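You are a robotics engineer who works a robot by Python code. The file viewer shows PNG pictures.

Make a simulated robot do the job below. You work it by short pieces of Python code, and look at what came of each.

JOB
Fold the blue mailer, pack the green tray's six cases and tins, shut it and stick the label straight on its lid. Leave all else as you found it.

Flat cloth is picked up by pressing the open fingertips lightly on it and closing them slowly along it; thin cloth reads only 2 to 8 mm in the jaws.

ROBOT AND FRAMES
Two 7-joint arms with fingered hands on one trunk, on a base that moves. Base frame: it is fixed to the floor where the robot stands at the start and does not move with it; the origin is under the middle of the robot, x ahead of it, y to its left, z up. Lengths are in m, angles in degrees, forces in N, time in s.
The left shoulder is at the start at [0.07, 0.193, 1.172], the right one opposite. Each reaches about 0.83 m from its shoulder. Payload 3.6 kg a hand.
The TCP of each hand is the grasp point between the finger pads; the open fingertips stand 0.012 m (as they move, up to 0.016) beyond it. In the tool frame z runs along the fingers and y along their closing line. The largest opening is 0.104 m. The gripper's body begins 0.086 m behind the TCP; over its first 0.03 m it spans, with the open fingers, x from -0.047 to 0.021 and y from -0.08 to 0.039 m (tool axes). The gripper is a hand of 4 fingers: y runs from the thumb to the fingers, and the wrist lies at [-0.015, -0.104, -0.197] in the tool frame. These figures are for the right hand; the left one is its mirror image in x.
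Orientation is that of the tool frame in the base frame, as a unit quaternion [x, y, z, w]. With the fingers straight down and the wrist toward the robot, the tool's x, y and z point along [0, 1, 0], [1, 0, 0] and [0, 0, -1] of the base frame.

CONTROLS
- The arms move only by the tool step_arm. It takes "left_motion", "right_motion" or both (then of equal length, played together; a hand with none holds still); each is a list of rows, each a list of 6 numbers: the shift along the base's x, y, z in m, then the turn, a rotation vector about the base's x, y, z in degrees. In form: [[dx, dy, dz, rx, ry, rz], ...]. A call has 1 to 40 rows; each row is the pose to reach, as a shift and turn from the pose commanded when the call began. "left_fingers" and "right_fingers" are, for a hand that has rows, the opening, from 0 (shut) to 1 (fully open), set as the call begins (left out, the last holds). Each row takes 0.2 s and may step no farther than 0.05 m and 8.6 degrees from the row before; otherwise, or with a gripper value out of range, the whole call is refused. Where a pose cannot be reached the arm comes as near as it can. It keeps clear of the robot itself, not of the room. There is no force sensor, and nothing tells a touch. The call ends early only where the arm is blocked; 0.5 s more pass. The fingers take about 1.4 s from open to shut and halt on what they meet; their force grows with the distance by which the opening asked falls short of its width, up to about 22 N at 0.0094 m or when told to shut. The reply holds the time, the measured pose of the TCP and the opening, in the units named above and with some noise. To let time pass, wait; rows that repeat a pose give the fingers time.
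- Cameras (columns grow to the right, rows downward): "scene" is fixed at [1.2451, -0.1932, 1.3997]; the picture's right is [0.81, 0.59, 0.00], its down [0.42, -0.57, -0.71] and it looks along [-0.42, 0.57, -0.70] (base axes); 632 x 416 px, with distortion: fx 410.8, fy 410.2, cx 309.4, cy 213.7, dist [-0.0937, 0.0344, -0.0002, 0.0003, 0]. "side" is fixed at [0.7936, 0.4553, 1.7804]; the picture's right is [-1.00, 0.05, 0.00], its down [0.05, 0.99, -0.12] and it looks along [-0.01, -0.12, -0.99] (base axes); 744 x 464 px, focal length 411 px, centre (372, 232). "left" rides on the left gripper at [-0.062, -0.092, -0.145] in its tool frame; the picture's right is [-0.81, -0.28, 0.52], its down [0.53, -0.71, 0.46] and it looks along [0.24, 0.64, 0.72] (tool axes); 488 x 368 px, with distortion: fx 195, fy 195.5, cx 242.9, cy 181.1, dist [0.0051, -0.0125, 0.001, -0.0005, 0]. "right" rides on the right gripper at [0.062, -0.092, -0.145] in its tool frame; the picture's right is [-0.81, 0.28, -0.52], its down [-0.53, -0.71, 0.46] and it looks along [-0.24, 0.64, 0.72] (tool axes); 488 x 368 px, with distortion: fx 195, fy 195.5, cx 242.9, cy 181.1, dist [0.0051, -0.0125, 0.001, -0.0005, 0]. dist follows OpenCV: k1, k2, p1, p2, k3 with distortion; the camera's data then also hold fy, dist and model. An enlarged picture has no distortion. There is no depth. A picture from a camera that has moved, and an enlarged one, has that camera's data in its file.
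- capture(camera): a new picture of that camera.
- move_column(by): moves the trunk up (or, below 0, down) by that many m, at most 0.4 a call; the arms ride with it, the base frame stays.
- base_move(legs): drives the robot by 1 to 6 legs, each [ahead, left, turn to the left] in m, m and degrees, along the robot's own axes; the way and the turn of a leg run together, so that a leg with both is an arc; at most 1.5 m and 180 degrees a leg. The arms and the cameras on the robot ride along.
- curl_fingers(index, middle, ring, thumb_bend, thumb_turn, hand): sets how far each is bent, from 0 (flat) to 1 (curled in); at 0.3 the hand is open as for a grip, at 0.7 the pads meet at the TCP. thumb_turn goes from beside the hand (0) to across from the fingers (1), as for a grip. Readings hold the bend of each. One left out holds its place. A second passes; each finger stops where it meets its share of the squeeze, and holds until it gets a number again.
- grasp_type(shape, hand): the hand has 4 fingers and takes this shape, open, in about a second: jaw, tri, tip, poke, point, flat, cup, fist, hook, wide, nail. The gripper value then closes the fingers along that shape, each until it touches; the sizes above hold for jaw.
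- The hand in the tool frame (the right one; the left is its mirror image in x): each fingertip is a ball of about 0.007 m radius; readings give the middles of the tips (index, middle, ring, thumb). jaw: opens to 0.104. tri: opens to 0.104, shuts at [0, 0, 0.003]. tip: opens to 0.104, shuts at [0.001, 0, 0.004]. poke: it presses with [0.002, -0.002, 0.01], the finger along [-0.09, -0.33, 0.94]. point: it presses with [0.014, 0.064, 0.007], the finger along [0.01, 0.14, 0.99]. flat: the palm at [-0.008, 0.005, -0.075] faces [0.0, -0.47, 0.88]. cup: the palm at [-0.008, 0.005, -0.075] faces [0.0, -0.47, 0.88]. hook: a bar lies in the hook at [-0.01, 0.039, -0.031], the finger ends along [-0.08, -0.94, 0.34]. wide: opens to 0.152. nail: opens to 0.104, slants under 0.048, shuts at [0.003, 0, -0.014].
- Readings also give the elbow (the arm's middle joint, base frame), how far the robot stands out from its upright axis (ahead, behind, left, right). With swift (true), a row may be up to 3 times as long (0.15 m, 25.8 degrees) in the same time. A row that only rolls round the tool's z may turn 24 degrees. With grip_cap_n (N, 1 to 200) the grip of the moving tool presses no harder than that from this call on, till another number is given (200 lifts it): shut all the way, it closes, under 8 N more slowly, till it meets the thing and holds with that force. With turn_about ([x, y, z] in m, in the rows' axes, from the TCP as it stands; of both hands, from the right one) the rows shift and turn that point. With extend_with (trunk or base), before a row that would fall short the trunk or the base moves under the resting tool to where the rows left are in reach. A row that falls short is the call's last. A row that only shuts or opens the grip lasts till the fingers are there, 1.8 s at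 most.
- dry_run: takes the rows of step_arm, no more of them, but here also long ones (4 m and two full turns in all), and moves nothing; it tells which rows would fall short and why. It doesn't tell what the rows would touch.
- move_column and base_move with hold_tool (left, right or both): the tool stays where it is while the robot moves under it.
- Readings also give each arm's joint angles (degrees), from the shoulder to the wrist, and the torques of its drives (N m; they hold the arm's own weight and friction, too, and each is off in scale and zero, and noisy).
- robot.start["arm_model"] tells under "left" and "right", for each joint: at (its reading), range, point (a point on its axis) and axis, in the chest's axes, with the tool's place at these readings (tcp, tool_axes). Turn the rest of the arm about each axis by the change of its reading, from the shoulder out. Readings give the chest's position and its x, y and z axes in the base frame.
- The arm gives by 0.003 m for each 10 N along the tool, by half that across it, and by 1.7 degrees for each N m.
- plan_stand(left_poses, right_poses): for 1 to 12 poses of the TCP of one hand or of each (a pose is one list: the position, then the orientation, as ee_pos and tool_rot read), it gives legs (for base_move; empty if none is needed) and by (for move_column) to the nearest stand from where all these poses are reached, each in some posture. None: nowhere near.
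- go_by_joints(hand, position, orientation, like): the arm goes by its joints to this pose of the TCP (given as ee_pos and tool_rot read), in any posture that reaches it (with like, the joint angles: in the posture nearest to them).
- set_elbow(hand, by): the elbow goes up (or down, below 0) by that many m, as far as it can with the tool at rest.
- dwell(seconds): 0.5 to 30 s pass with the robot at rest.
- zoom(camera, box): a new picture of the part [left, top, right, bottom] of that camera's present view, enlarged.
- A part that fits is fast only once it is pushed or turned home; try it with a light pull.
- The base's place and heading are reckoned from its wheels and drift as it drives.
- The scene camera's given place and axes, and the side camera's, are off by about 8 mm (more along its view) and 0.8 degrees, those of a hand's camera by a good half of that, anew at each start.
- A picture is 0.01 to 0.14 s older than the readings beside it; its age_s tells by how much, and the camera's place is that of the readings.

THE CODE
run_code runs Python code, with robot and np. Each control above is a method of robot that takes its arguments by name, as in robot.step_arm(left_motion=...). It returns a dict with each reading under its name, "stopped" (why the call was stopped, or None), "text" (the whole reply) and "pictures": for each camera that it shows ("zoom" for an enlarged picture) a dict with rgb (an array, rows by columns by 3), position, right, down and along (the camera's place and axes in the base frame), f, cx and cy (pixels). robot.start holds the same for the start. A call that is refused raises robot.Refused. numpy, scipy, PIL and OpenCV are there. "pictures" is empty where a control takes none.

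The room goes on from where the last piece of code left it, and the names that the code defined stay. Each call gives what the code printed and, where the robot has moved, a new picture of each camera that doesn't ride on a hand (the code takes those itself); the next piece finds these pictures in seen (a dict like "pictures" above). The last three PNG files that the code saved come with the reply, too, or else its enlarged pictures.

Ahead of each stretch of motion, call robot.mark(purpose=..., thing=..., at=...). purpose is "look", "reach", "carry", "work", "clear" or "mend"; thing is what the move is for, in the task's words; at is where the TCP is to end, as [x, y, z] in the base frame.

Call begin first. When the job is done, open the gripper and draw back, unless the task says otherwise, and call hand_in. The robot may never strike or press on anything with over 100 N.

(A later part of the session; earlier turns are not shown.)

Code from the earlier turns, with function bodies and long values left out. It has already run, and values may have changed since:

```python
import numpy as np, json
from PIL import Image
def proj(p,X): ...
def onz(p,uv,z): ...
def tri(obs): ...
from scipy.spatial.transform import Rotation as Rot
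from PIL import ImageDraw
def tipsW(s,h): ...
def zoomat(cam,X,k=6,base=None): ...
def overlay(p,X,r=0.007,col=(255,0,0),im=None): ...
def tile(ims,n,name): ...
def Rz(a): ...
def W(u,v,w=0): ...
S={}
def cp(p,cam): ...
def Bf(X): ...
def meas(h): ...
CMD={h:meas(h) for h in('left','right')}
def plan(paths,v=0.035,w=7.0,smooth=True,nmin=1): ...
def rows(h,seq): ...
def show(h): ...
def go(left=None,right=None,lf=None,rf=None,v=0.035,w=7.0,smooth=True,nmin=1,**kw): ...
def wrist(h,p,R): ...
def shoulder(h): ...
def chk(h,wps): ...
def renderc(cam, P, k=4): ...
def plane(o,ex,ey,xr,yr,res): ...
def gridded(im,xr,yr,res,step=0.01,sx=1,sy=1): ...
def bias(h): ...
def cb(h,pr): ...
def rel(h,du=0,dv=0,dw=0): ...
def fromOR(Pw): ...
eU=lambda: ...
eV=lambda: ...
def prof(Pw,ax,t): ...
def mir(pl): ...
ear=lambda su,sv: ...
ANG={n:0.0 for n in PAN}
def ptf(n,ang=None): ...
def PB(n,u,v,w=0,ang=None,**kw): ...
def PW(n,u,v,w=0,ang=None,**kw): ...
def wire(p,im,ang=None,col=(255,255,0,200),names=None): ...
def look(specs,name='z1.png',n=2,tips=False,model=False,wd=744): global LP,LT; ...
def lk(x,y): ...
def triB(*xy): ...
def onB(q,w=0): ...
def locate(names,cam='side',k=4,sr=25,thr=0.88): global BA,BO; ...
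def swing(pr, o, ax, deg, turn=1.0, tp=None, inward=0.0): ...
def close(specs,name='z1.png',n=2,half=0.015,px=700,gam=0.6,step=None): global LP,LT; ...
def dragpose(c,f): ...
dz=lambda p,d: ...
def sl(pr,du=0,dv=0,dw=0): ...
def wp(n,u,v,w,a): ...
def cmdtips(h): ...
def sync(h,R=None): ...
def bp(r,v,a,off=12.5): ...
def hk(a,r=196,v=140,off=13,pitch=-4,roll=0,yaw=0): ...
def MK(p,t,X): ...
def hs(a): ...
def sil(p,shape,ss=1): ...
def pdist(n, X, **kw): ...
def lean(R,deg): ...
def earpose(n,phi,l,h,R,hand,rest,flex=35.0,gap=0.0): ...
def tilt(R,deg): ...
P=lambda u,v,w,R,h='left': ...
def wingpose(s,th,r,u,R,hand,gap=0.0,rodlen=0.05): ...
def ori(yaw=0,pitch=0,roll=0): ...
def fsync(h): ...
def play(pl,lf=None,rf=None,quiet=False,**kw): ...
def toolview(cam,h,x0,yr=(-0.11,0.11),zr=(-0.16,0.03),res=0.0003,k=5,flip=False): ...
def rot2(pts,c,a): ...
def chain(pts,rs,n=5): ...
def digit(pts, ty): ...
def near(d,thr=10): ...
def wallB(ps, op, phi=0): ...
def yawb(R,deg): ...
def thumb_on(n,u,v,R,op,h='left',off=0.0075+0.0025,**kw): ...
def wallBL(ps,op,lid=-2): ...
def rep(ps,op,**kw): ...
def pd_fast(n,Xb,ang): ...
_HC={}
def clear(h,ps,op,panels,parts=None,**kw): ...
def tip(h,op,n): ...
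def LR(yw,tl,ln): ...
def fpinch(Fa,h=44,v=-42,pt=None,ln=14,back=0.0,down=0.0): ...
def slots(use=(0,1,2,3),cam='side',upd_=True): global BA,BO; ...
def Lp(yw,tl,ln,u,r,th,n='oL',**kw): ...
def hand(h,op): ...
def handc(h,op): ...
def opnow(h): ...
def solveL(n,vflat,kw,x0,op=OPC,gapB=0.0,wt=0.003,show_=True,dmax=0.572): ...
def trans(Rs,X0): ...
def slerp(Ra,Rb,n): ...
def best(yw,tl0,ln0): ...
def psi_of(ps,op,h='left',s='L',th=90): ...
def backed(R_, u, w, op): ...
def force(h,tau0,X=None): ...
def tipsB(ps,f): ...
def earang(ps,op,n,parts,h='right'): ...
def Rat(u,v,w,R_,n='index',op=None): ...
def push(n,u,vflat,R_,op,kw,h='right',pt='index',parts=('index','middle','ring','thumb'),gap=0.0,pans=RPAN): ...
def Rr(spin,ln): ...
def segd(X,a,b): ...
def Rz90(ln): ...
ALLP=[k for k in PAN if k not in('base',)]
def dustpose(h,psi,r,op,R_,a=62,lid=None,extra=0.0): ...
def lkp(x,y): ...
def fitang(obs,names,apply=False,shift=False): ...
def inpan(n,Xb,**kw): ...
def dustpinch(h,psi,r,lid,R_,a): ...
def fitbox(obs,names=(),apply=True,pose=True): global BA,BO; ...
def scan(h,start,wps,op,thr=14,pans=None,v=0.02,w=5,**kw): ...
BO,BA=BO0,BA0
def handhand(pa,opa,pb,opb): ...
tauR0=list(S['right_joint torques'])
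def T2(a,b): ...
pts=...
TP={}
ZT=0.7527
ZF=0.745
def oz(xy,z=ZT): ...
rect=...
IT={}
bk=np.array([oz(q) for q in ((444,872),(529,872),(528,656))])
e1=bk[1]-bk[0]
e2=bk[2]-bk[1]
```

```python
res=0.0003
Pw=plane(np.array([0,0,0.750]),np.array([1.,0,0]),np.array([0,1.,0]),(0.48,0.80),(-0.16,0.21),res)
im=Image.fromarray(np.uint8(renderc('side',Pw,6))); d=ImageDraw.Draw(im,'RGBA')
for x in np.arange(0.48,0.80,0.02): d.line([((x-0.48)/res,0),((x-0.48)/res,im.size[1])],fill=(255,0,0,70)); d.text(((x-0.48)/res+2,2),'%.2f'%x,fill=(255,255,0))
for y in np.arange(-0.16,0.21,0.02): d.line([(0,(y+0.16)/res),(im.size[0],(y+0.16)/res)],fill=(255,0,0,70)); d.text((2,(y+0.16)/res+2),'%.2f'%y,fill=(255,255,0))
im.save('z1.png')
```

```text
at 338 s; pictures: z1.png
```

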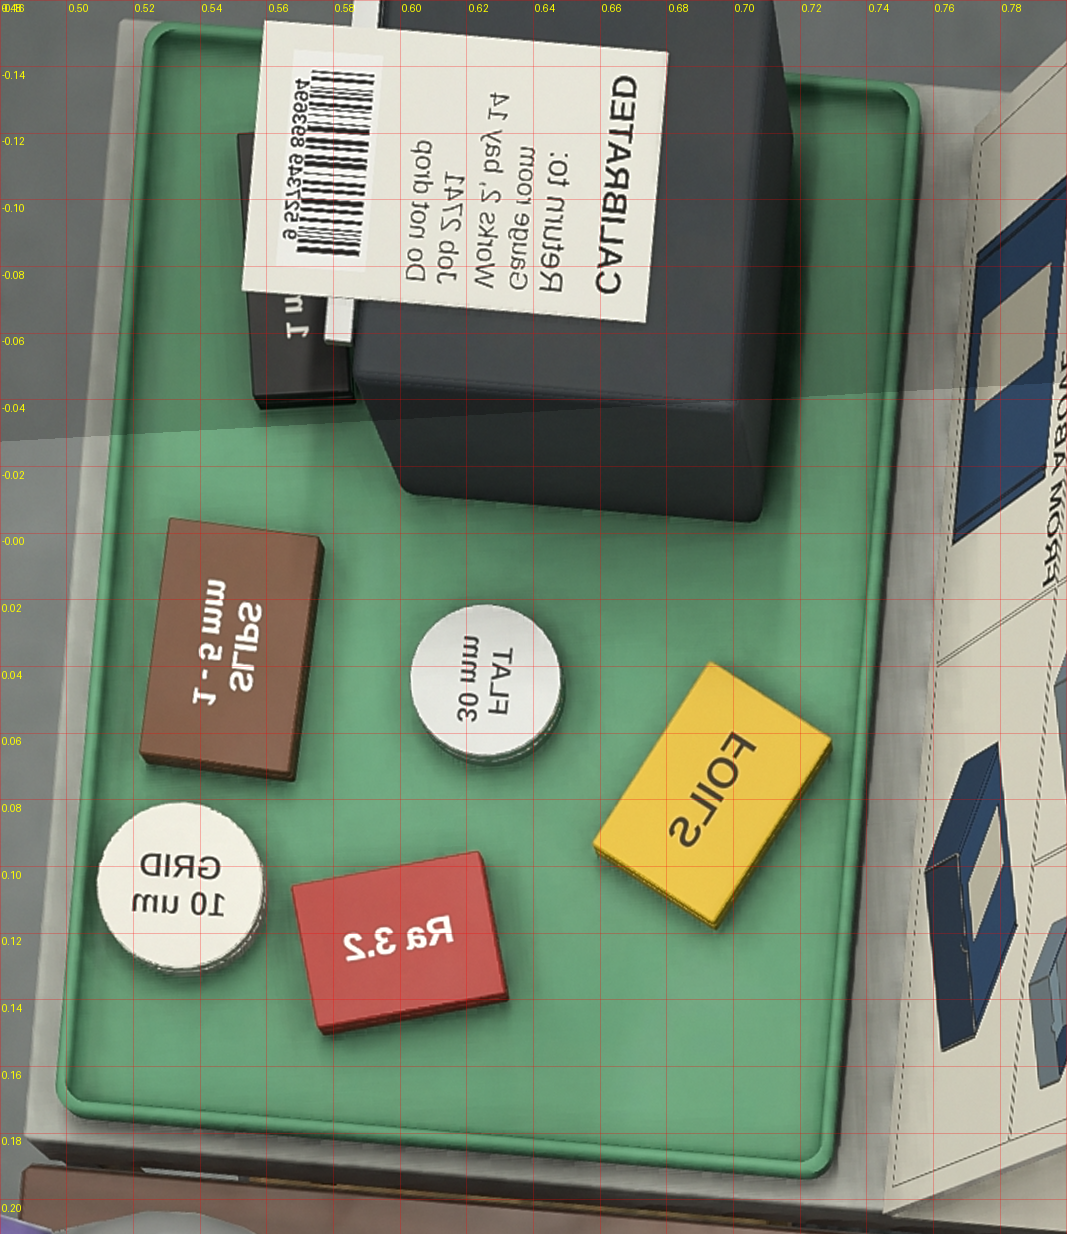

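```python
RDN=np.array([[0,1,0],[1,0,0],[0,0,-1.]]).T
def G(yaw,roll=3.5,pitch=0): return Rz(yaw)@Rot.from_euler('x',roll,degrees=True).as_matrix()@Rot.from_euler('y',-pitch,degrees=True).as_matrix()@RDN
IT['black'].update(c=np.array([0.5690,-0.0797,ZT]),w=0.0296,l=0.080,ang=-3.7)
def sdbox(X,c,ang,h):
    q=np.abs((X-c)@Rz(ang))-h; return np.linalg.norm(np.maximum(q,0),axis=1)+np.minimum(q.max(1),0)
def sdseg(X,a,b):
    a=np.array(a);b=np.array(b); t=np.clip((X-a)@(b-a)/((b-a)@(b-a)),0,1); return np.linalg.norm(X-a-t[:,None]*(b-a),axis=1)
def sditem(X,k,it):
    c=it['c']-np.array([0,0,0.004])
    if k in('grid','flat'):
        q=np.c_[np.linalg.norm((X-c)[:,:2],axis=1)-it['w']/2,np.abs(X[:,2]-c[2])-0.004]; return np.linalg.norm(np.maximum(q,0),axis=1)+np.minimum(q.max(1),0)
    return sdbox(X,c,it['ang'],np.array([it['w']/2,it['l']/2,0.004]))
LABC=np.array([0.6285,-0.0710,0.819]); LABA=4.75; LABH=np.array([0.0567,0.0378,0.0003])
RIM=[(0.4985,0.1715,0.749),(0.5245,-0.1505,0.749),(0.7545,-0.132,0.749),(0.728,0.191,0.749)]
bn=np.cross(np.array([0.027,-0.315,0]),np.array([0.115,0.01,0.21])); bn/=np.linalg.norm(bn); bn*=-np.sign(bn[0])
def trayd(X,items):
    d={'floor':X[:,2]-ZF,'disp':sdbox(X,np.array([0.6585,-0.069,0.7813]),4.9,np.array([0.0535,0.0585,0.0365])),'bar':sdbox(X,np.array([0.6,-0.0735,0.8165]),4.8,np.array([0.0045,0.05,0.0015])),
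       'label':sdbox(X,LABC,LABA,LABH),'rim':np.min([sdseg(X,RIM[i],RIM[(i+1)%4]) for i in range(4)],0)-0.002}
    b=(X-np.array([0.745,0.2,0.745]))@bn; d['board']=np.hypot(np.hypot(np.maximum(b,0),np.maximum(X[:,1]-0.21,0)),np.maximum(X[:,2]-0.965,0))
    for k,it in items.items(): d[k]=sditem(X,k,it)
    return d
def tclear(h,ps,op,items):
    out={}
    for k,(Q,r) in handc(h,op).items():
        for n,d in trayd(ps[0]+Q@ps[1].T,items).items(): out[(k,n)]=((d-r).min()*1000)
    return out
def grip(k,yaw,dx=0.0,dy=0.0,roll=3.5,pitch=0,op=0.5,z=None,it=None):
    it=it or IT[k]; R_=G(yaw,roll,pitch); p=it['c']+Rz(yaw)@np.array([dy,dx,0]); p[2]=0
    tp=np.array([tip('right',op,n) for n in('index','middle','ring','thumb')])@R_.T
    p[2]=(ZF if z is None else z)+0.007-tp[:,2].min(); return p,R_
left_=dict(IT); GR={}
for k,yaw,dx,dy,roll,pitch,op in (('brown',7,0.006,0.0015,3.5,0,0.52),('yellow',32.5,0.008,-0.001,3.5,0,0.52),('red',79.1,0.007,0,3.5,0,0.53),('grid',70,0.005,0,3.5,0,0.6),('flat',15,0.005,0,3.5,0,0.55),('black',86.3,-0.004,0,-35,-2.3,0.88)):
    ps=grip(k,yaw,dx,dy,roll,pitch,op); GR[k]=(ps,op); print(k,ps[0].round(4),near(tclear('right',ps,op,left_),9)); left_.pop(k)
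for tau in (25,30,35,40):
  for dx in(-0.002,0.002):
    ps=grip('black',86.3,dx,0,-tau,-2.3,0.88); print(tau,dx,[near(tclear('right',ps,op,{}),10) for op in(0.88,0.7)])
print(shoulder('right'),shoulder('left'))
chk('right',[GR[k][0] for k in GR])
```

```text
brown [0.5502 0.0404 0.7596] {'index/floor': 1.0, 'index/brown': 6.0, 'middle/floor': 0.0, 'middle/brown': 6.0, 'ring/floor': 3.0, 'ring/brown': 6.2, 'thumb/floor': 2.0, 'thumb/rim': -1.0, 'thumb/brown': 3.1}
yellow [0.6888 0.0844 0.7596] {'index/floor': 1.0, 'index/yellow': 4.4, 'middle/floor': 0.0, 'middle/rim': 3.7, 'middle/yellow': 4.4, 'ring/floor': 3.0, 'ring/rim': -1.2, 'ring/yellow': 4.6, 'thumb/floor': 2.0, 'thumb/yellow': 6.5}
red [0.5934 0.1239 0.7596] {'index/floor': 1.0, 'index/red': 5.9, 'middle/floor': 0.0, 'middle/red': 5.9, 'ring/floor': 3.0, 'ring/red': 6.1, 'thumb/floor': 2.0, 'thumb/red': 6.1}
grid [0.53   0.1079 0.7593] {'index/floor': 1.0, 'index/grid': 7.8, 'middle/floor': 0.0, 'middle/grid': 6.6, 'ring/floor': 3.0, 'thumb/floor': 2.1, 'thumb/rim': 1.9, 'thumb/grid': 6.6}
flat [0.6246 0.0501 0.7595] {'index/floor': 1.0, 'index/flat': 7.9, 'middle/floor': 0.0, 'middle/flat': 6.6, 'ring/floor': 3.0, 'thumb/floor': 2.0, 'thumb/flat': 6.6}
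black [ 0.573  -0.08    0.7604] {'index/floor': 0.0, 'index/black': 5.6, 'middle/disp': 5.5, 'middle/black': 8.6, 'ring/disp': -5.7, 'ring/bar': 7.5, 'ring/label': -3.3, 'thumb/floor': 7.9, 'thumb/rim': 8.3, 'thumb/black': 7.9}
25 -0.002 [{'index/floor': 0.0, 'middle/floor': 7.2, 'middle/disp': 7.4, 'middle/label': 1.9, 'ring/disp': -5.8, 'ring/bar': 3.0, 'ring/label': -4.4, 'thumb/floor': 7.6, 'thumb/rim': 8.3}, {'index/floor': -1.6, 'middle/floor': 5.6, 'middle/disp': 8.1, 'middle/label': 1.8, 'ring/disp': -5.1, 'ring/bar': 3.3, 'ring/label': -7.2, 'thumb/floor': 5.4}]
25 0.002 [{'index/floor': 0.0, 'middle/floor': 7.2, 'middle/label': 5.9, 'ring/disp': -1.8, 'ring/bar': 6.1, 'ring/label': -3.9, 'thumb/floor': 7.6, 'thumb/rim': 8.8}, {'index/floor': -1.6, 'middle/floor': 5.6, 'middle/label': 5.7, 'ring/disp': -1.1, 'ring/bar': 7.1, 'ring/label': -6.9, 'thumb/floor': 5.4}]
30 -0.002 [{'index/floor': 0.0, 'middle/floor': 8.5, 'middle/disp': 7.4, 'middle/label': 7.0, 'ring/disp': -4.8, 'ring/bar': 5.8, 'ring/label': -3.6, 'thumb/floor': 7.8, 'thumb/rim': 8.5}, {'index/floor': -1.5, 'middle/floor': 7.0, 'middle/disp': 7.9, 'middle/label': 6.7, 'ring/disp': -4.3, 'ring/bar': 6.5, 'ring/label': -6.6, 'thumb/floor': 5.7}]
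30 0.002 [{'index/floor': 0.0, 'middle/floor': 8.5, 'ring/disp': -0.9, 'ring/bar': 9.3, 'ring/label': -3.0, 'thumb/floor': 7.8, 'thumb/rim': 8.9}, {'index/floor': -1.5, 'middle/floor': 7.0, 'middle/label': 9.8, 'ring/disp': -0.3, 'ring/bar': 9.8, 'ring/label': -6.0, 'thumb/floor': 5.7}]
35 -0.002 [{'index/floor': 0.0, 'middle/floor': 9.8, 'middle/disp': 7.4, 'ring/disp': -3.7, 'ring/bar': 9.2, 'ring/label': -2.5, 'thumb/floor': 7.9, 'thumb/rim': 8.6}, {'index/floor': -1.4, 'middle/floor': 8.3, 'middle/disp': 7.9, 'ring/disp': -3.3, 'ring/bar': 9.6, 'ring/label': -5.3, 'thumb/floor': 6.0}]
35 0.002 [{'index/floor': 0.0, 'middle/floor': 9.8, 'ring/disp': 0.3, 'ring/label': 0.3, 'thumb/floor': 7.9, 'thumb/rim': 9.0}, {'index/floor': -1.4, 'middle/floor': 8.3, 'ring/disp': 0.7, 'ring/label': -1.8, 'thumb/floor': 6.0}]
40 -0.002 [{'index/floor': 0.0, 'middle/disp': 7.6, 'ring/disp': -2.4, 'ring/label': 1.2, 'thumb/floor': 8.0, 'thumb/rim': 8.6}, {'index/floor': -1.3, 'middle/floor': 9.6, 'middle/disp': 7.9, 'ring/disp': -2.1, 'ring/label': -0.7, 'thumb/floor': 6.2}]
40 0.002 [{'index/floor': 0.0, 'ring/disp': 1.6, 'ring/label': 4.1, 'thumb/floor': 8.0, 'thumb/rim': 9.1}, {'index/floor': -1.3, 'middle/floor': 9.6, 'ring/disp': 1.9, 'ring/label': 1.5, 'thumb/floor': 6.2}]
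[0.3372 0.2772 1.1742] [0.3144 0.6617 1.1743]
right [-176. -607.   18.] d 0.370 q [  88.  107. -118.  116.  -30.   -6.  111.] e 0.0000 elbow [-441. -655.  453.] wrist [-279. -637.  213.]
right [ -34. -576.   18.] d 0.446 q [ 40.  85. -49.  96. -66.  23. 136.] e 0.0000 elbow [-346. -660.  386.] wrist [-114. -647.  213.]
right [-125. -528.   18.] d 0.430 q [ 35.  87. -47. 100. -53.  46.  88.] e 0.0002 elbow [-352. -662.  396.] wrist [-128. -635.  213.]
right [-189. -538.   17.] d 0.397 q [ 30.  99. -59. 109. -26.  29.  67.] e 0.0000 elbow [-362. -663.  458.] wrist [-210. -643.  213.]
right [-101. -604.   18.] d 0.405 q [ 45.  97. -71. 107.  10.  -0.  75.] e 0.0001 elbow [-371. -664.  446.] wrist [-199. -648.  213.]
right [-164. -729.   18.] d 0.523 q [  88.   95. -124.   71.   10.   55.   -7.] e 0.0000 elbow [-387. -663.  420.] wrist [-281. -807.  192.]
at 338 s; pictures: none, as the robot has not moved
```

```python
for h in('left','right'):
    p,R_=meas(h); print(h,S[h+'_opening'],((tipsW(S,h)-p)@R_*1000).round(1).tolist(),[(tip(h,S[h+'_opening']/0.104,n)*1000).round(1).tolist() for n in('index','middle','ring','thumb')])
```

```text
left 0.0526 [[-6.3, 33.1, 3.7], [11.1, 33.1, 3.1], [27.4, 32.9, 0.4], [0.2, -34.4, 3.5]] [[-6.0, 33.3, 7.0], [11.0, 33.3, 7.0], [27.5, 33.3, 3.0], [-0.0, -33.8, 5.2]]
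right 0.0846 [[6.1, 46.0, 3.9], [-11.3, 49.2, 3.3], [-27.8, 50.2, 0.1], [-1.3, -51.2, 3.6]] [[6.0, 49.3, 4.8], [-11.0, 49.3, 4.8], [-27.5, 49.3, 0.8], [0.0, -49.8, 2.9]]
at 338 s; pictures: none, as the robot has not moved
```

```python
def digit(pts,ty):
    d=pts[-1]-pts[0]; L=np.hypot(d[1],d[2]); a=np.arcsin((ty-pts[0][1])/L)-np.arctan2(d[1],d[2]); q=rot2(pts,pts[0],a)
    zt=pts[-1][2]-0.0002 if ty>0 else 0.003; e=q[-1][2]-zt; q=q.copy(); q[:,2]-=e*np.array([0,0.5,0.9,1]); return q
_HC.clear()
left_=dict(IT); GR={}
for k,yaw,dx,dy,roll,pitch,op in (('brown',7,0.007,0.001,3.5,0,0.51),('yellow',32.5,0.011,-0.001,3.5,0,0.51),('red',79.1,0.008,0,3.5,0,0.53),('grid',76,0.005,0,3.5,0,0.6),('flat',15,0.005,0,3.5,0,0.55),('black',-93.7,0.003,0,17,1.5,0.88)):
    ps=grip(k,yaw,dx,dy,roll,pitch,op); GR[k]=(ps,op); print(k,ps[0].round(4),near(tclear('right',ps,op,left_),9)); left_.pop(k)
for tau in (15,20,25):
  for dx in(0.001,0.005):
    ps=grip('black',-93.7,dx,0,tau,1.5,0.88); print(tau,dx,[near(tclear('right',ps,op,{}),12) for op in(0.88,0.72)])
chk('right',[GR[k][0] for k in ('brown','black')])
```

```text
brown [0.5496 0.0413 0.7565] {'index/floor': 1.0, 'index/brown': 5.0, 'middle/floor': 0.0, 'middle/brown': 5.0, 'ring/floor': 3.0, 'ring/brown': 5.2, 'thumb/floor': 1.0, 'thumb/rim': -1.7, 'thumb/brown': 3.0}
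yellow [0.6872 0.0869 0.7565] {'index/floor': 1.0, 'index/yellow': 3.9, 'middle/floor': 0.0, 'middle/rim': 5.3, 'middle/yellow': 3.9, 'ring/floor': 3.0, 'ring/rim': 0.0, 'ring/yellow': 4.1, 'thumb/floor': 1.0, 'thumb/yellow': 5.9}
red [0.5924 0.1241 0.7565] {'index/floor': 1.0, 'index/red': 5.9, 'middle/floor': 0.0, 'middle/red': 5.9, 'ring/floor': 3.0, 'ring/red': 6.1, 'thumb/floor': 1.0, 'thumb/red': 6.0}
grid [0.5299 0.1074 0.7565] {'index/floor': 1.0, 'index/grid': 7.8, 'middle/floor': 0.0, 'middle/grid': 6.6, 'ring/floor': 3.0, 'thumb/floor': 1.0, 'thumb/rim': 4.8, 'thumb/grid': 6.5}
flat [0.6246 0.0501 0.7565] {'index/floor': 1.0, 'index/flat': 7.9, 'middle/floor': 0.0, 'middle/flat': 6.6, 'ring/floor': 3.0, 'thumb/floor': 1.0, 'thumb/flat': 6.5}
black [ 0.572  -0.0799  0.7585] {'index/floor': 6.0, 'index/label': 6.3, 'index/rim': 7.1, 'index/black': 6.9, 'middle/floor': 1.0, 'middle/rim': 7.2, 'middle/black': 5.8, 'ring/floor': 0.0, 'ring/black': 8.6, 'thumb/floor': 1.8, 'thumb/label': -0.4, 'thumb/black': 5.8}
15 0.001 [{'index/floor': 4.8, 'index/label': 6.1, 'index/rim': 6.7, 'middle/floor': 0.4, 'middle/rim': 7.4, 'ring/floor': 0.0, 'ring/rim': 7.8, 'thumb/floor': 0.8, 'thumb/label': -0.4}, {'index/floor': 4.6, 'index/label': 5.6, 'middle/floor': 0.2, 'ring/floor': -0.2, 'ring/rim': 8.9, 'thumb/floor': 1.1, 'thumb/label': 0.0}]
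15 0.005 [{'index/floor': 4.8, 'index/label': 2.3, 'index/rim': 6.2, 'middle/floor': 0.4, 'middle/rim': 6.8, 'ring/floor': 0.0, 'ring/rim': 9.2, 'thumb/floor': 0.8, 'thumb/label': -4.3}, {'index/floor': 4.6, 'index/label': 1.7, 'middle/floor': 0.2, 'ring/floor': -0.2, 'thumb/floor': 1.1, 'thumb/label': -3.9}]
20 0.001 [{'index/floor': 7.7, 'index/label': 11.3, 'index/rim': 8.3, 'middle/floor': 1.9, 'middle/rim': 7.7, 'ring/floor': 0.0, 'ring/rim': 8.1, 'thumb/floor': 3.3, 'thumb/label': 4.5}, {'index/floor': 7.5, 'index/label': 10.8, 'middle/floor': 1.7, 'ring/floor': -0.2, 'ring/rim': 9.1, 'thumb/floor': 3.5, 'thumb/label': 5.0}]
20 0.005 [{'index/floor': 7.7, 'index/label': 7.5, 'index/rim': 7.9, 'middle/floor': 1.9, 'middle/rim': 7.1, 'ring/floor': 0.0, 'ring/rim': 9.2, 'thumb/floor': 3.3, 'thumb/label': 0.6}, {'index/floor': 7.5, 'index/label': 6.9, 'middle/floor': 1.7, 'ring/floor': -0.2, 'thumb/floor': 3.5, 'thumb/label': 1.0}]
25 0.001 [{'index/floor': 10.5, 'index/rim': 10.2, 'middle/floor': 3.3, 'middle/rim': 8.1, 'ring/floor': 0.0, 'ring/rim': 8.4, 'thumb/floor': 5.7, 'thumb/label': 8.4}, {'index/floor': 10.3, 'middle/floor': 3.2, 'ring/floor': -0.2, 'ring/rim': 9.3, 'thumb/floor': 5.9, 'thumb/label': 8.8}]
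25 0.005 [{'index/floor': 10.5, 'index/rim': 9.8, 'middle/floor': 3.3, 'middle/rim': 7.6, 'ring/floor': 0.0, 'ring/rim': 9.0, 'thumb/floor': 5.7, 'thumb/label': 4.8}, {'index/floor': 10.3, 'index/label': 11.0, 'middle/floor': 3.2, 'ring/floor': -0.2, 'thumb/floor': 5.9, 'thumb/label': 5.2}]
right [-176. -606.   15.] d 0.371 q [  88.  107. -119.  115.  -33.   -6.  113.] e 0.0000 elbow [-440. -655.  451.] wrist [-279. -636.  210.]
right [-165. -729.   17.] d 0.379 q [ 109.   98. -133.  113.   19.  -64.  158.] e 0.0000 elbow [-401. -662.  416.] wrist [-218. -610.  198.]
at 338 s; pictures: none, as the robot has not moved
```

```python
pR,RR=CMD['right']; pRb=Bf(pR); RRb=Rz(-BA)@RR
up=(pR+np.array([0,0,0.0062]),RR)
BO=np.array([0.720,0.545,BO[2]]); BA=3.5
drag=(W(*pRb)+np.array([0,0,0.0062]),Rz(BA)@RRb)
MK('carry','blue mailer: slide it toward the tray',drag)
mid=((up[0]*0.9+drag[0]*0.1),RR)
seq=[up]+plan({'right':[mid,drag]},0.02,5,False,1)['right']
sv=CMD['right']; CMD['right']=up; seq=[up]+plan({'right':[drag]},0.019,5,False,1)['right']; CMD['right']=sv
play({'right':seq}); print(force('right',tauR0))
look([('side',W(0.0,-0.07,0.08),5),('scene',W(0.02,-0.03,0.08),3.3),('side',W(0.0,0.07,0.08),5),('left',W(0.0,0.06,0.08),1.3)],model=True,tips=False)
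```

```text
right tcp [ -6.4 -18.9  12.6] err [-1.4  3.1  4.4] 0.5 deg open 0.083 tips [[40.7, -4.8, 9.3], [43.8, -20.5, 9.9], [47.8, -37.9, 13.4], [-56.7, -24.3, 7.9]] 
   q [81.4, 22.4, -91.7, 105.5, 15.4, -76.5, 82.0] tau [9.12, 0.95, 4.39, 3.07, -0.5, -0.71, -0.29] elbow [-156. -337.  250.]
[ 0.9 -3.6 -6.1]
at 340 s; pictures: scene, side, z1.png
```

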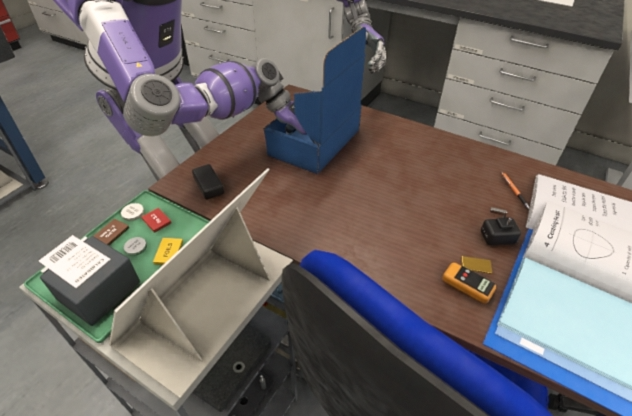

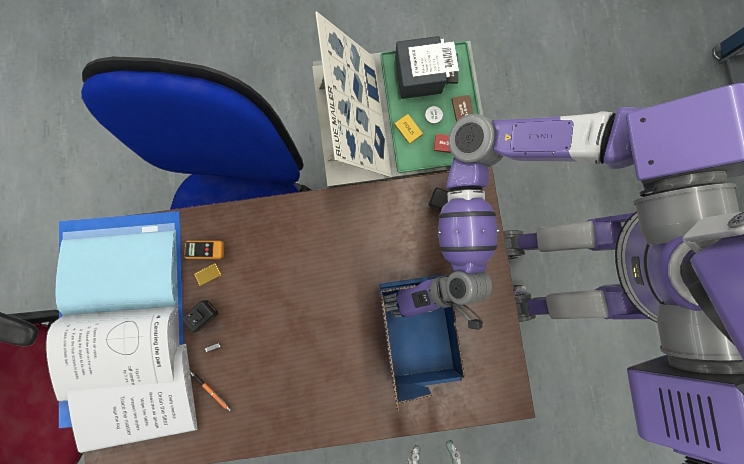

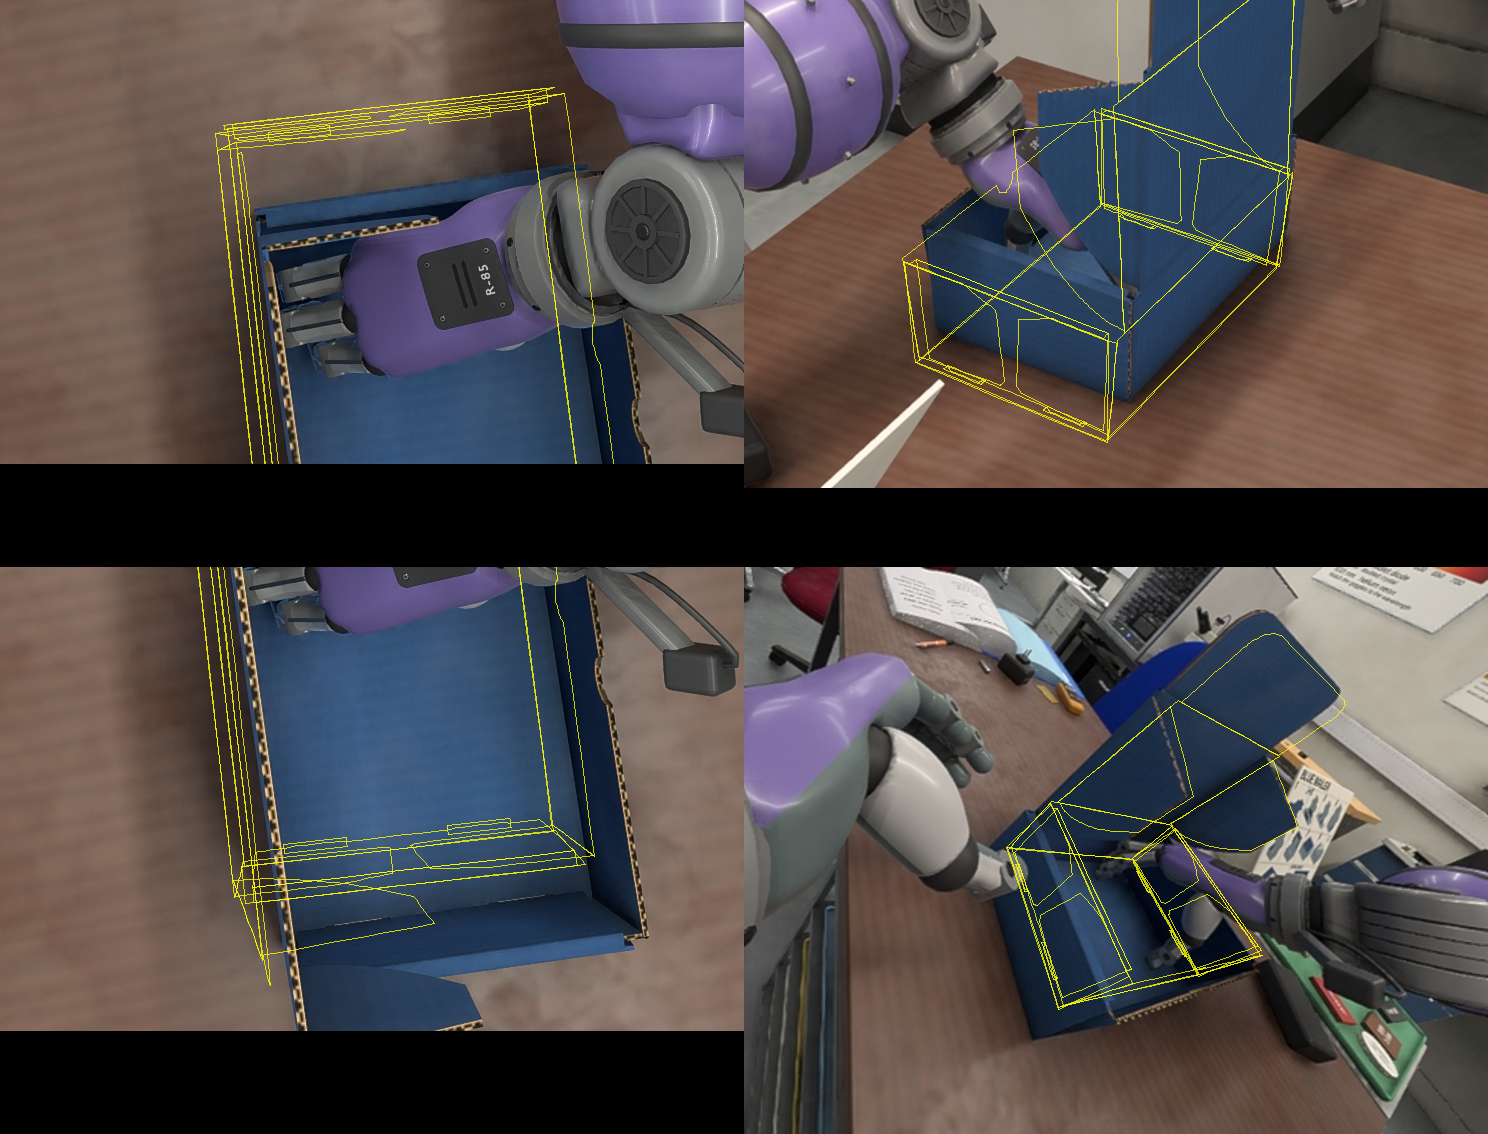

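```python
obs=[(('oR',76.2,-199,-2.5),(254,208)),(('B',76.2,-114.8,-2.5),(1129,402)),(('F',-157.5,114.8),(646,937)),(('oL',-76.2,199,-2.5),(635,951)),(('F',-157.5,-114.8),(922,226)),
     (('dR',274.5,-178.5),(438,219)),(('dR',274.5,-178.5),(1038,92)),(('dL',274.5,178.5),(484,1021)),(('F',-157.5,-10),(638,398)),(('F',-157.5,10),(644,442))]
fitbox(obs,['lid','dR','dL','F'])
look([('side',W(0.0,-0.07,0.08),5),('scene',W(0.02,-0.03,0.08),3.3),('side',W(0.0,0.07,0.08),5),('left',W(0.0,0.06,0.08),1.3)],model=True,tips=False)
print(BO,BA); show('right'); print(near(clear('right',meas('right'),0.8,ALLP),15))
```

```text
{'lid': 6.1, 'dR': 90.7, 'dL': 88.6, 'F': 85.3, 'du': -14.1, 'dv': 39.3, 'dt': 1.6} res mm [2.5, 0.3, 0.6, -1.1, -0.1, -0.6, -0.9, -1.3, 0.4, -0.1, -0.1, 0.8, 0.3, 2.4, -0.4, 0.0, -0.1, 0.1, 0.4, 0.2]
[0.7036 0.5833 0.7419] 5.121385211345952
right tcp [  6.1 -58.4  12.6] err [-1.3  3.1  4.4] 0.5 deg open 0.083 tips [[53.5, -45.6, 9.3], [56.1, -61.4, 9.9], [59.7, -78.9, 13.4], [-44.4, -62.4, 7.9]] 
   q [81.4, 22.4, -91.7, 105.5, 15.4, -76.5, 82.0] tau [9.12, 0.95, 4.39, 3.07, -0.5, -0.71, -0.29] elbow [-152. -372.  250.]
{'index/B': 12.0, 'middle/B': 9.6, 'ring/B': 7.6, 'ring/dR': 13.5, 'palm/dR': 6.0}
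at 340 s; pictures: z1.png
```

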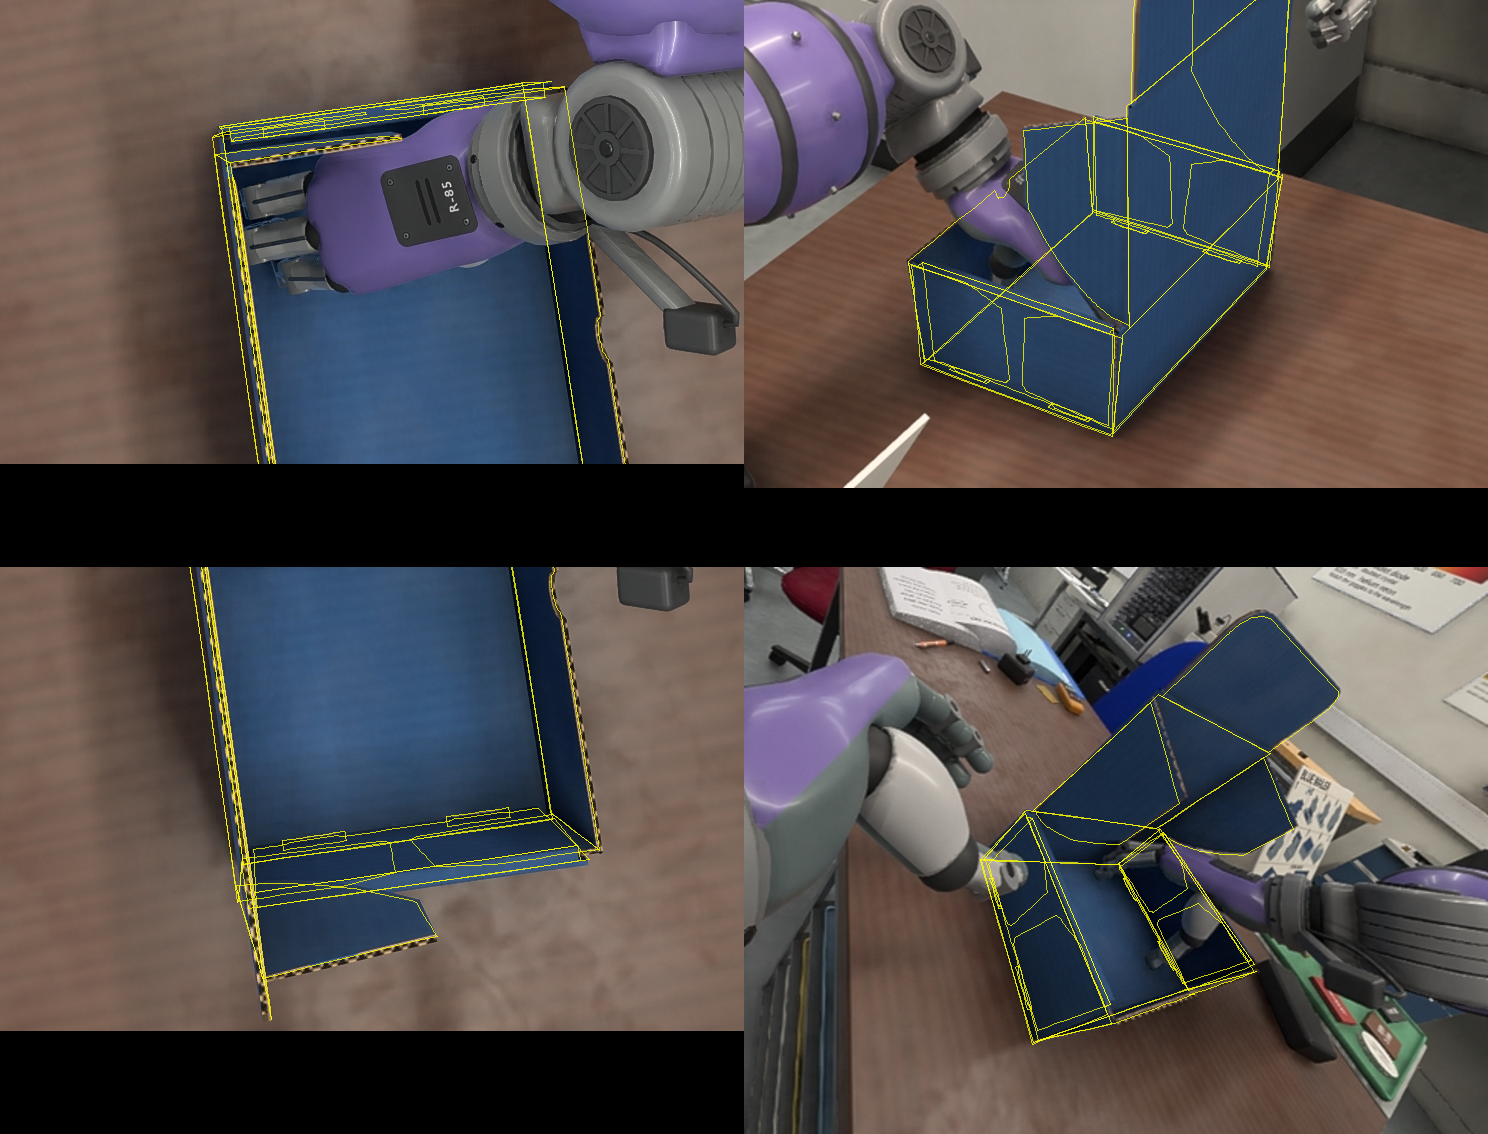

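```python
def GB(yaw,roll=3.5,pitch=0): return G(BA+yaw,roll,pitch)
def gate(yaw=12,roll=3.5):   # from outside the right wall to inside, in front of the dust flap
    return [(W(-0.060,-0.140,0.106),GB(yaw,roll,-4)),(W(-0.058,-0.068,0.107),GB(yaw*0.7,roll,-3))]
def up_(ps,dz,dxy=(0,0)): return (ps[0]+np.array([dxy[0],dxy[1],dz]),ps[1])
def checkpath(wps,op,items,v=0.045,w=8,start=None,thr=8,show_=True):
    sv=CMD['right']
    if start is not None: CMD['right']=start
    pl=plan({'right':wps},v,w,True,1)['right']; CMD['right']=sv; sh=shoulder('right'); dm=9
    for ps in pl:
        d={**near(clear('right',ps,op,ALLP),thr),**near(tclear('right',ps,op,items),thr)}; dm=min(dm,np.linalg.norm(wrist('right',*ps)-sh))
        d={k:v for k,v in d.items() if 'floor' not in k}
        if d and show_: print(ps[0].round(3),d)
    print(len(pl),'rows, least wrist distance %.3f'%dm); return pl
ITL=dict(IT)
g=GR['brown'][0]
wps=[(W(-0.006,-0.054,0.055),GB(9)),(W(-0.028,-0.053,0.098),GB(9,3.5,-2))]+gate()[::-1]+[(np.array([0.655,0.27,0.835]),G(16,3.5,-4)),(np.array([0.585,0.10,0.80]),G(9)),up_(g,0.016)]
pl=checkpath(wps,0.53,ITL)
print(robot.dry_run(right_motion=rows('right',pl))['text'][:200])
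```

```text
[0.705 0.529 0.791] {'palm/dR': 1.5}
[0.689 0.529 0.83 ] {'palm/dR': 5.0}
15 rows, least wrist distance 0.272
every row is in reach
right fingertips at the last pose, as now bent (base frame): [[0.596, 0.054, 0.769], [0.598, 0.038, 0.768], [0.601, 0.02, 0.771], [0.497, 0.039, 0.77]]
at 340 s; pictures: scene, side
```

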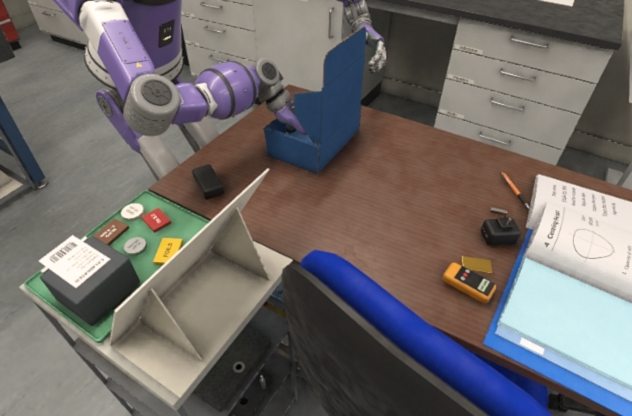

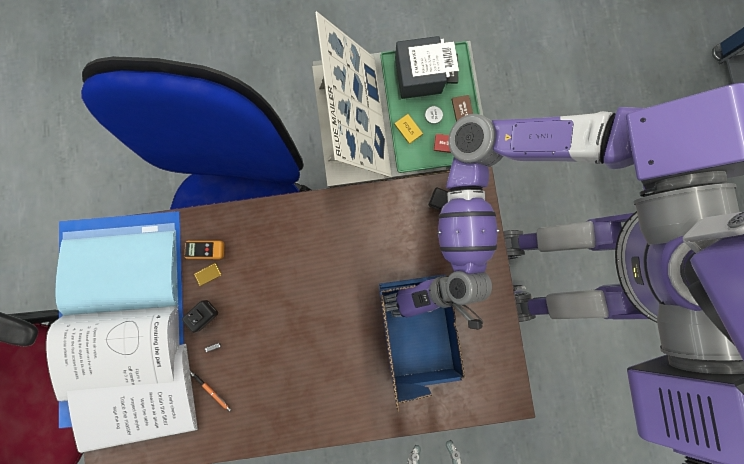

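```python
wps=[(W(-0.004,-0.047,0.05),GB(8,0)),(W(-0.026,-0.044,0.098),GB(8,0,-2))]+gate()[::-1]+[(np.array([0.655,0.27,0.835]),G(16,3.5,-4)),(np.array([0.585,0.10,0.80]),G(9)),up_(g,0.014)]
pl=checkpath(wps,0.53,ITL,v=0.036)
MK('reach','brown case',g)
play({'right':pl},rf=0.51)
def itemwire(p,im,items):
    d=ImageDraw.Draw(im,'RGBA'); sc=im.size[0]/p['rgb'].shape[1]
    for k,it in items.items():
        if k in('grid','flat'): t=np.linspace(0,2*np.pi,30); X=it['c']+np.c_[np.cos(t),np.sin(t),0*t]*it['w']/2
        else: X=it['c']+(np.array([[1,1,0],[1,-1,0],[-1,-1,0],[-1,1,0],[1,1,0]])*np.array([it['w']/2,it['l']/2,0]))@Rz(it['ang']).T
        if ((X-p['position'])@p['along']).min()>0.03: d.line([tuple(x) for x in proj(p,X)*sc],fill=(255,0,255,200))
def lookI(specs,items,tips=True,name='z1.png',n=2,wd=744):
    global LP,LT; ims=[]; LP=[]
    for cam,X,k in specs:
        p=cp(zoomat(cam,X,k) if k>1 else robot.capture(camera=cam)['pictures'][cam],cam); im=Image.fromarray(p['rgb'])
        if tips: im=overlay(p,np.vstack([tipsW(S,'left'),tipsW(S,'right')]),im=im)
        im=im.resize((wd,int(wd*im.size[1]/im.size[0])),Image.BICUBIC); itemwire(p,im,items); ims.append(im); LP.append(p)
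    tile(ims,n,name); LT=(n,wd,max(i.size[1] for i in ims))
c=IT['brown']['c']; lookI([('right',c,2.5),('scene',c,6),('side',c,6)],ITL); print(tipsW(S,'right').round(4))
```

```text
18 rows, least wrist distance 0.272
right tcp [-203.3 -527.6   27. ] err [-1.5 -1.5 -1.6] 0.2 deg open 0.0533 tips [[-170.5, -520.4, 23.6], [-168.1, -535.8, 22.0], [-168.7, -554.5, 25.2], [-238.1, -528.4, 23.7]] 
   q [91.2, 110.1, -118.5, 117.1, 3.2, -4.3, 76.7] tau [-0.49, 6.6, 5.59, 1.68, -0.32, 0.21, -0.08] elbow [-482. -571.  454.]
[[0.5802 0.0498 0.7655]
 [0.584  0.0347 0.7639]
 [0.5851 0.016  0.7671]
 [0.5135 0.0358 0.7656]]
at 344 s; pictures: scene, side, z1.png
```

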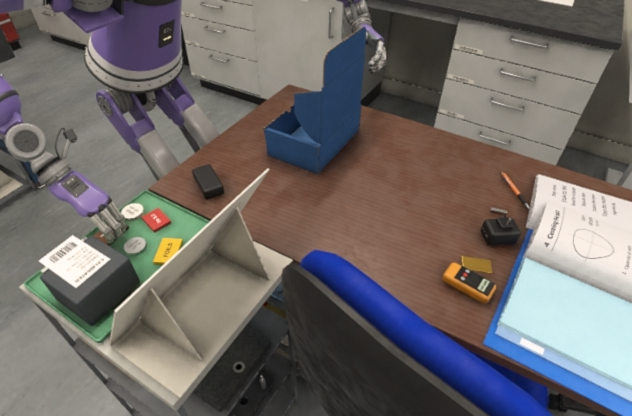

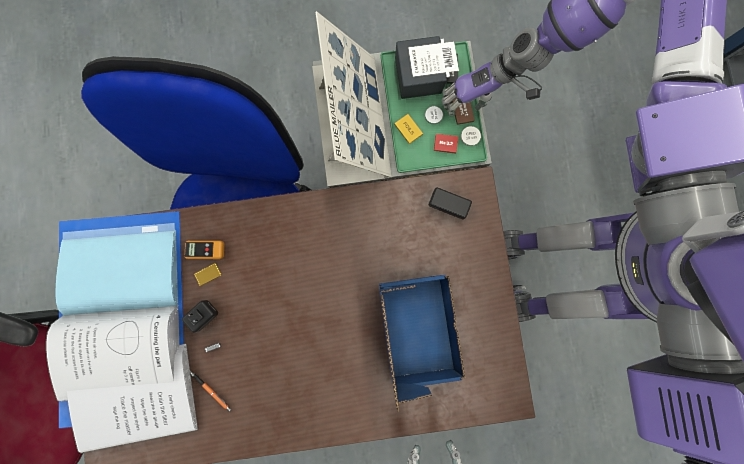

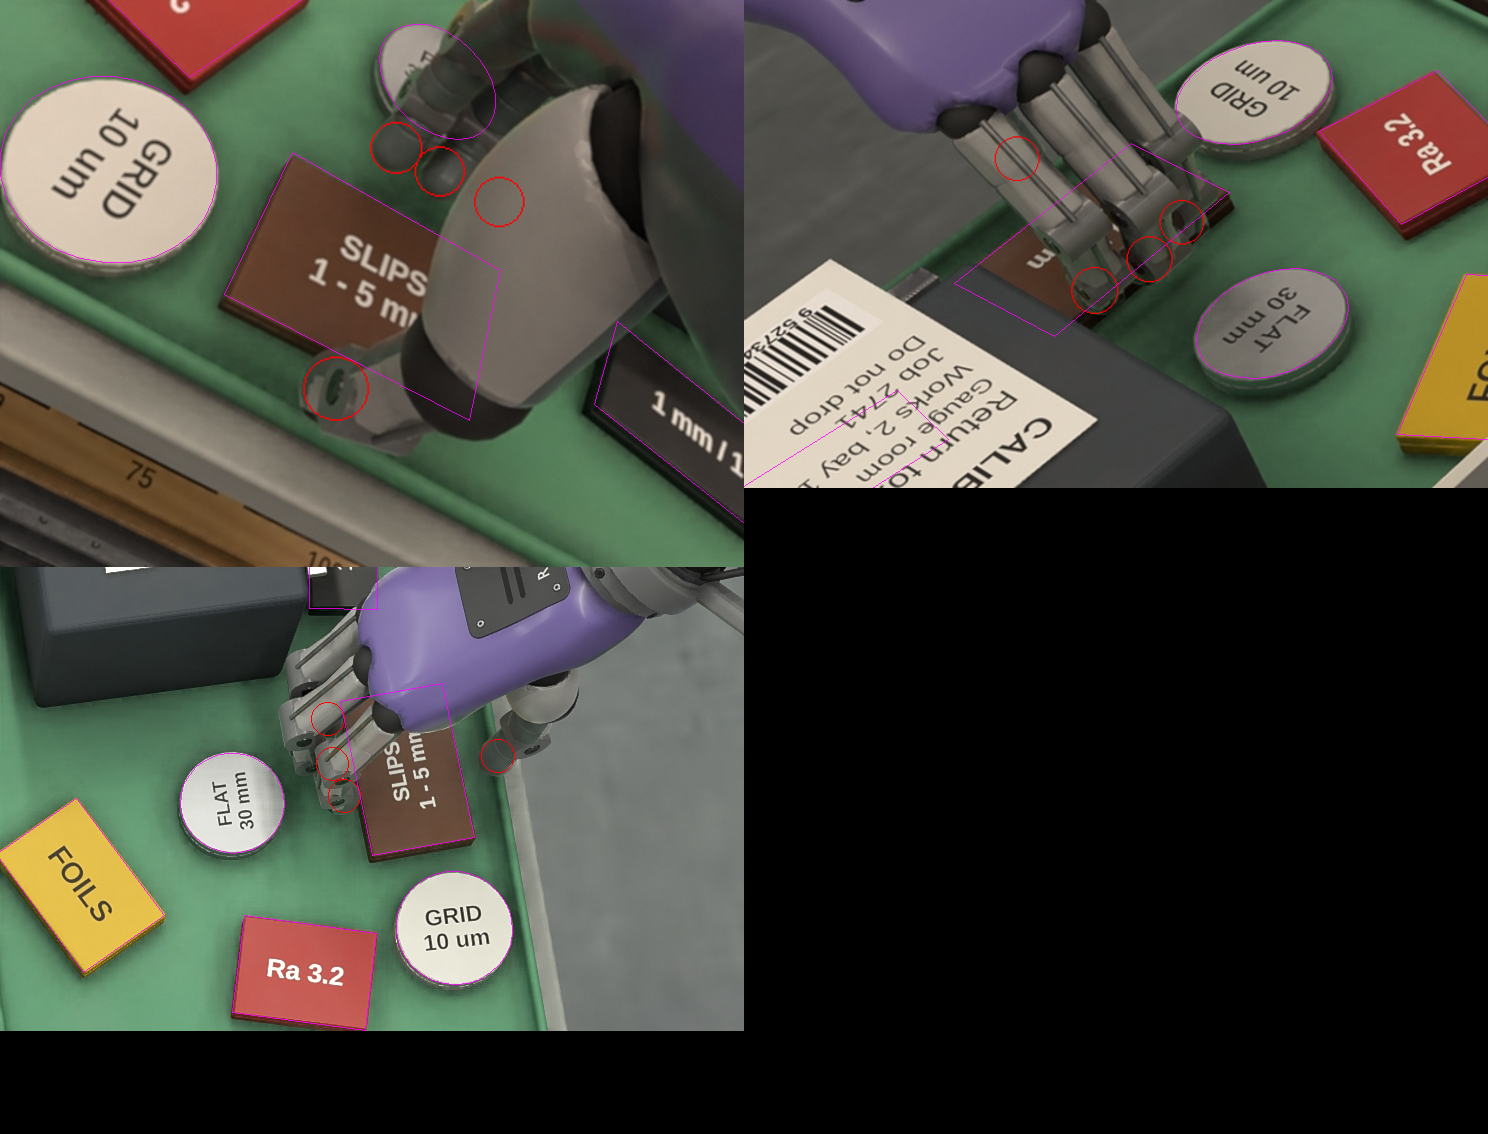

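```python
gp=up_(g,0.0005,(0.002,0))
go(right=[gp],v=0.008,quiet=True)
print(tipsW(S,'right').round(4))
play({'right':[gp]},rf=0.37,quiet=True); print(S['right_opening'],tipsW(S,'right').round(4))
lookI([('right',c,2.5),('side',c,6)],ITL)
```

```text
[[0.5831 0.052  0.7577]
 [0.5869 0.037  0.7561]
 [0.5881 0.0182 0.7594]
 [0.5145 0.0367 0.7599]]
0.0401 [[0.5779 0.0529 0.7581]
 [0.5796 0.0357 0.7568]
 [0.582  0.0194 0.7597]
 [0.5246 0.0404 0.7602]]
at 347 s; pictures: scene, side, z1.png
```

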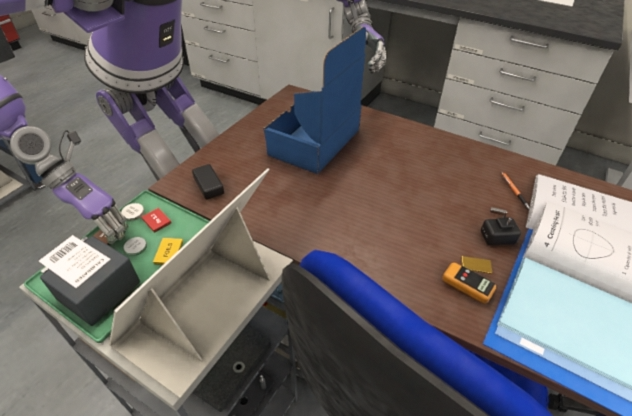

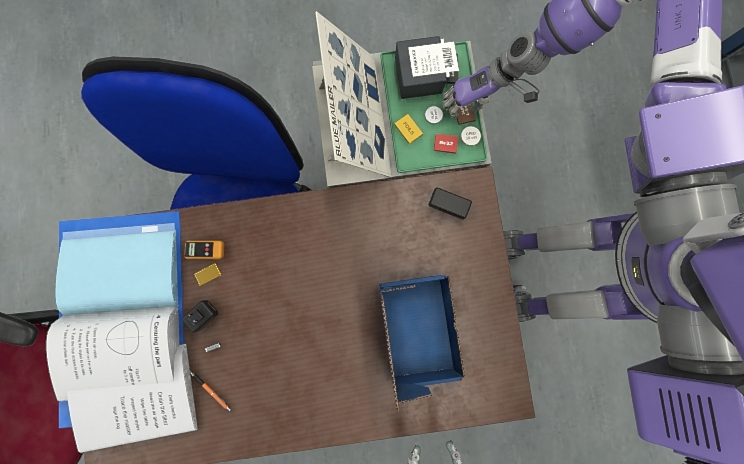

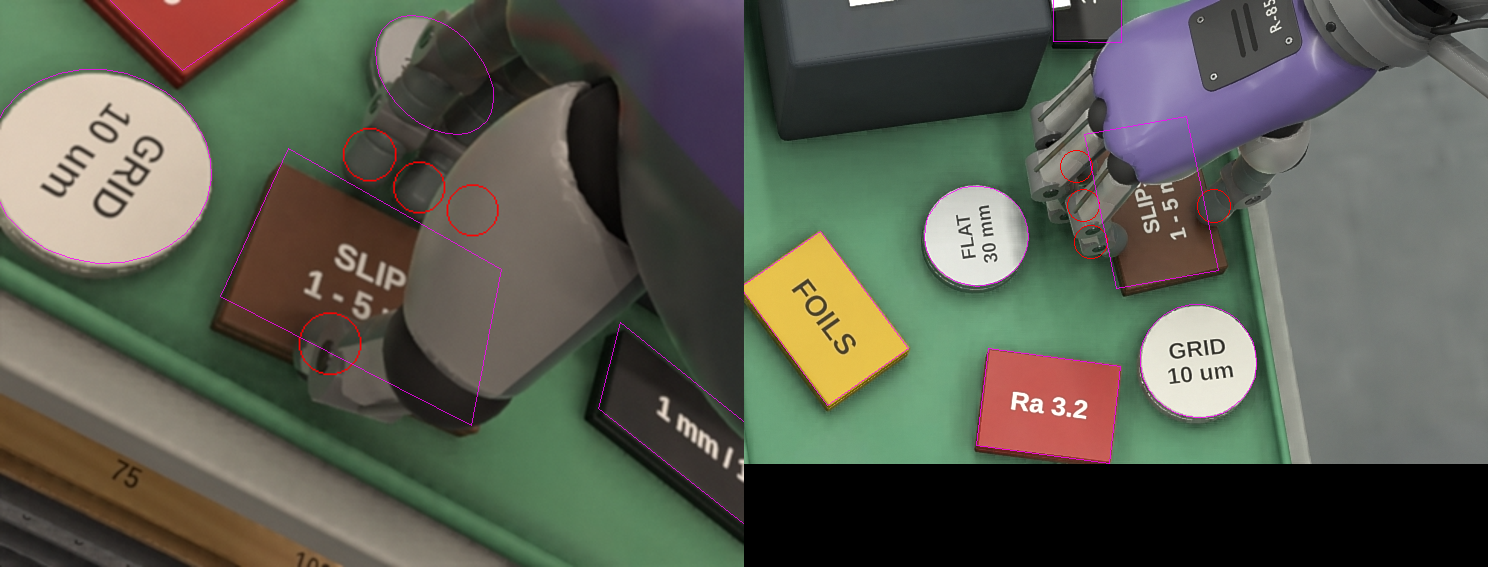

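```python
print('tcp',meas('right')[0].round(4),'cmd',CMD['right'][0].round(4))
MK('mend','brown case',up_(gp,-0.001,(0.005,0)))
go(right=[up_(gp,0.006,(-0.001,0)),up_(gp,0.0055,(-0.003,0))],rf=0.48,v=0.004,smooth=False,quiet=True)
print(tipsW(S,'right').round(4))
play({'right':[up_(gp,0.0015,(-0.003,0)),up_(gp,0.000,(0.0,0.0003)),up_(gp,-0.001,(0.003,0.0006)),up_(gp,-0.0015,(0.0055,0.001))]},quiet=True)
print('tcp',meas('right')[0].round(4),'cmd',CMD['right'][0].round(4),S['right_opening']); print(tipsW(S,'right').round(4))
lookI([('right',c,2.5),('side',c,6)],ITL)
```

```text
tcp [0.552  0.0434 0.7618] cmd [0.5516 0.0413 0.757 ]
[[0.579  0.0523 0.7598]
 [0.5815 0.0357 0.7593]
 [0.5825 0.0183 0.7621]
 [0.5102 0.0389 0.7609]]
tcp [0.5545 0.0455 0.7603] cmd [0.5571 0.0423 0.7555] 0.0568
[[0.5854 0.0553 0.7553]
 [0.5879 0.0386 0.7548]
 [0.5888 0.0212 0.7576]
 [0.5133 0.0391 0.7595]]
at 350 s; pictures: scene, side, z1.png
```

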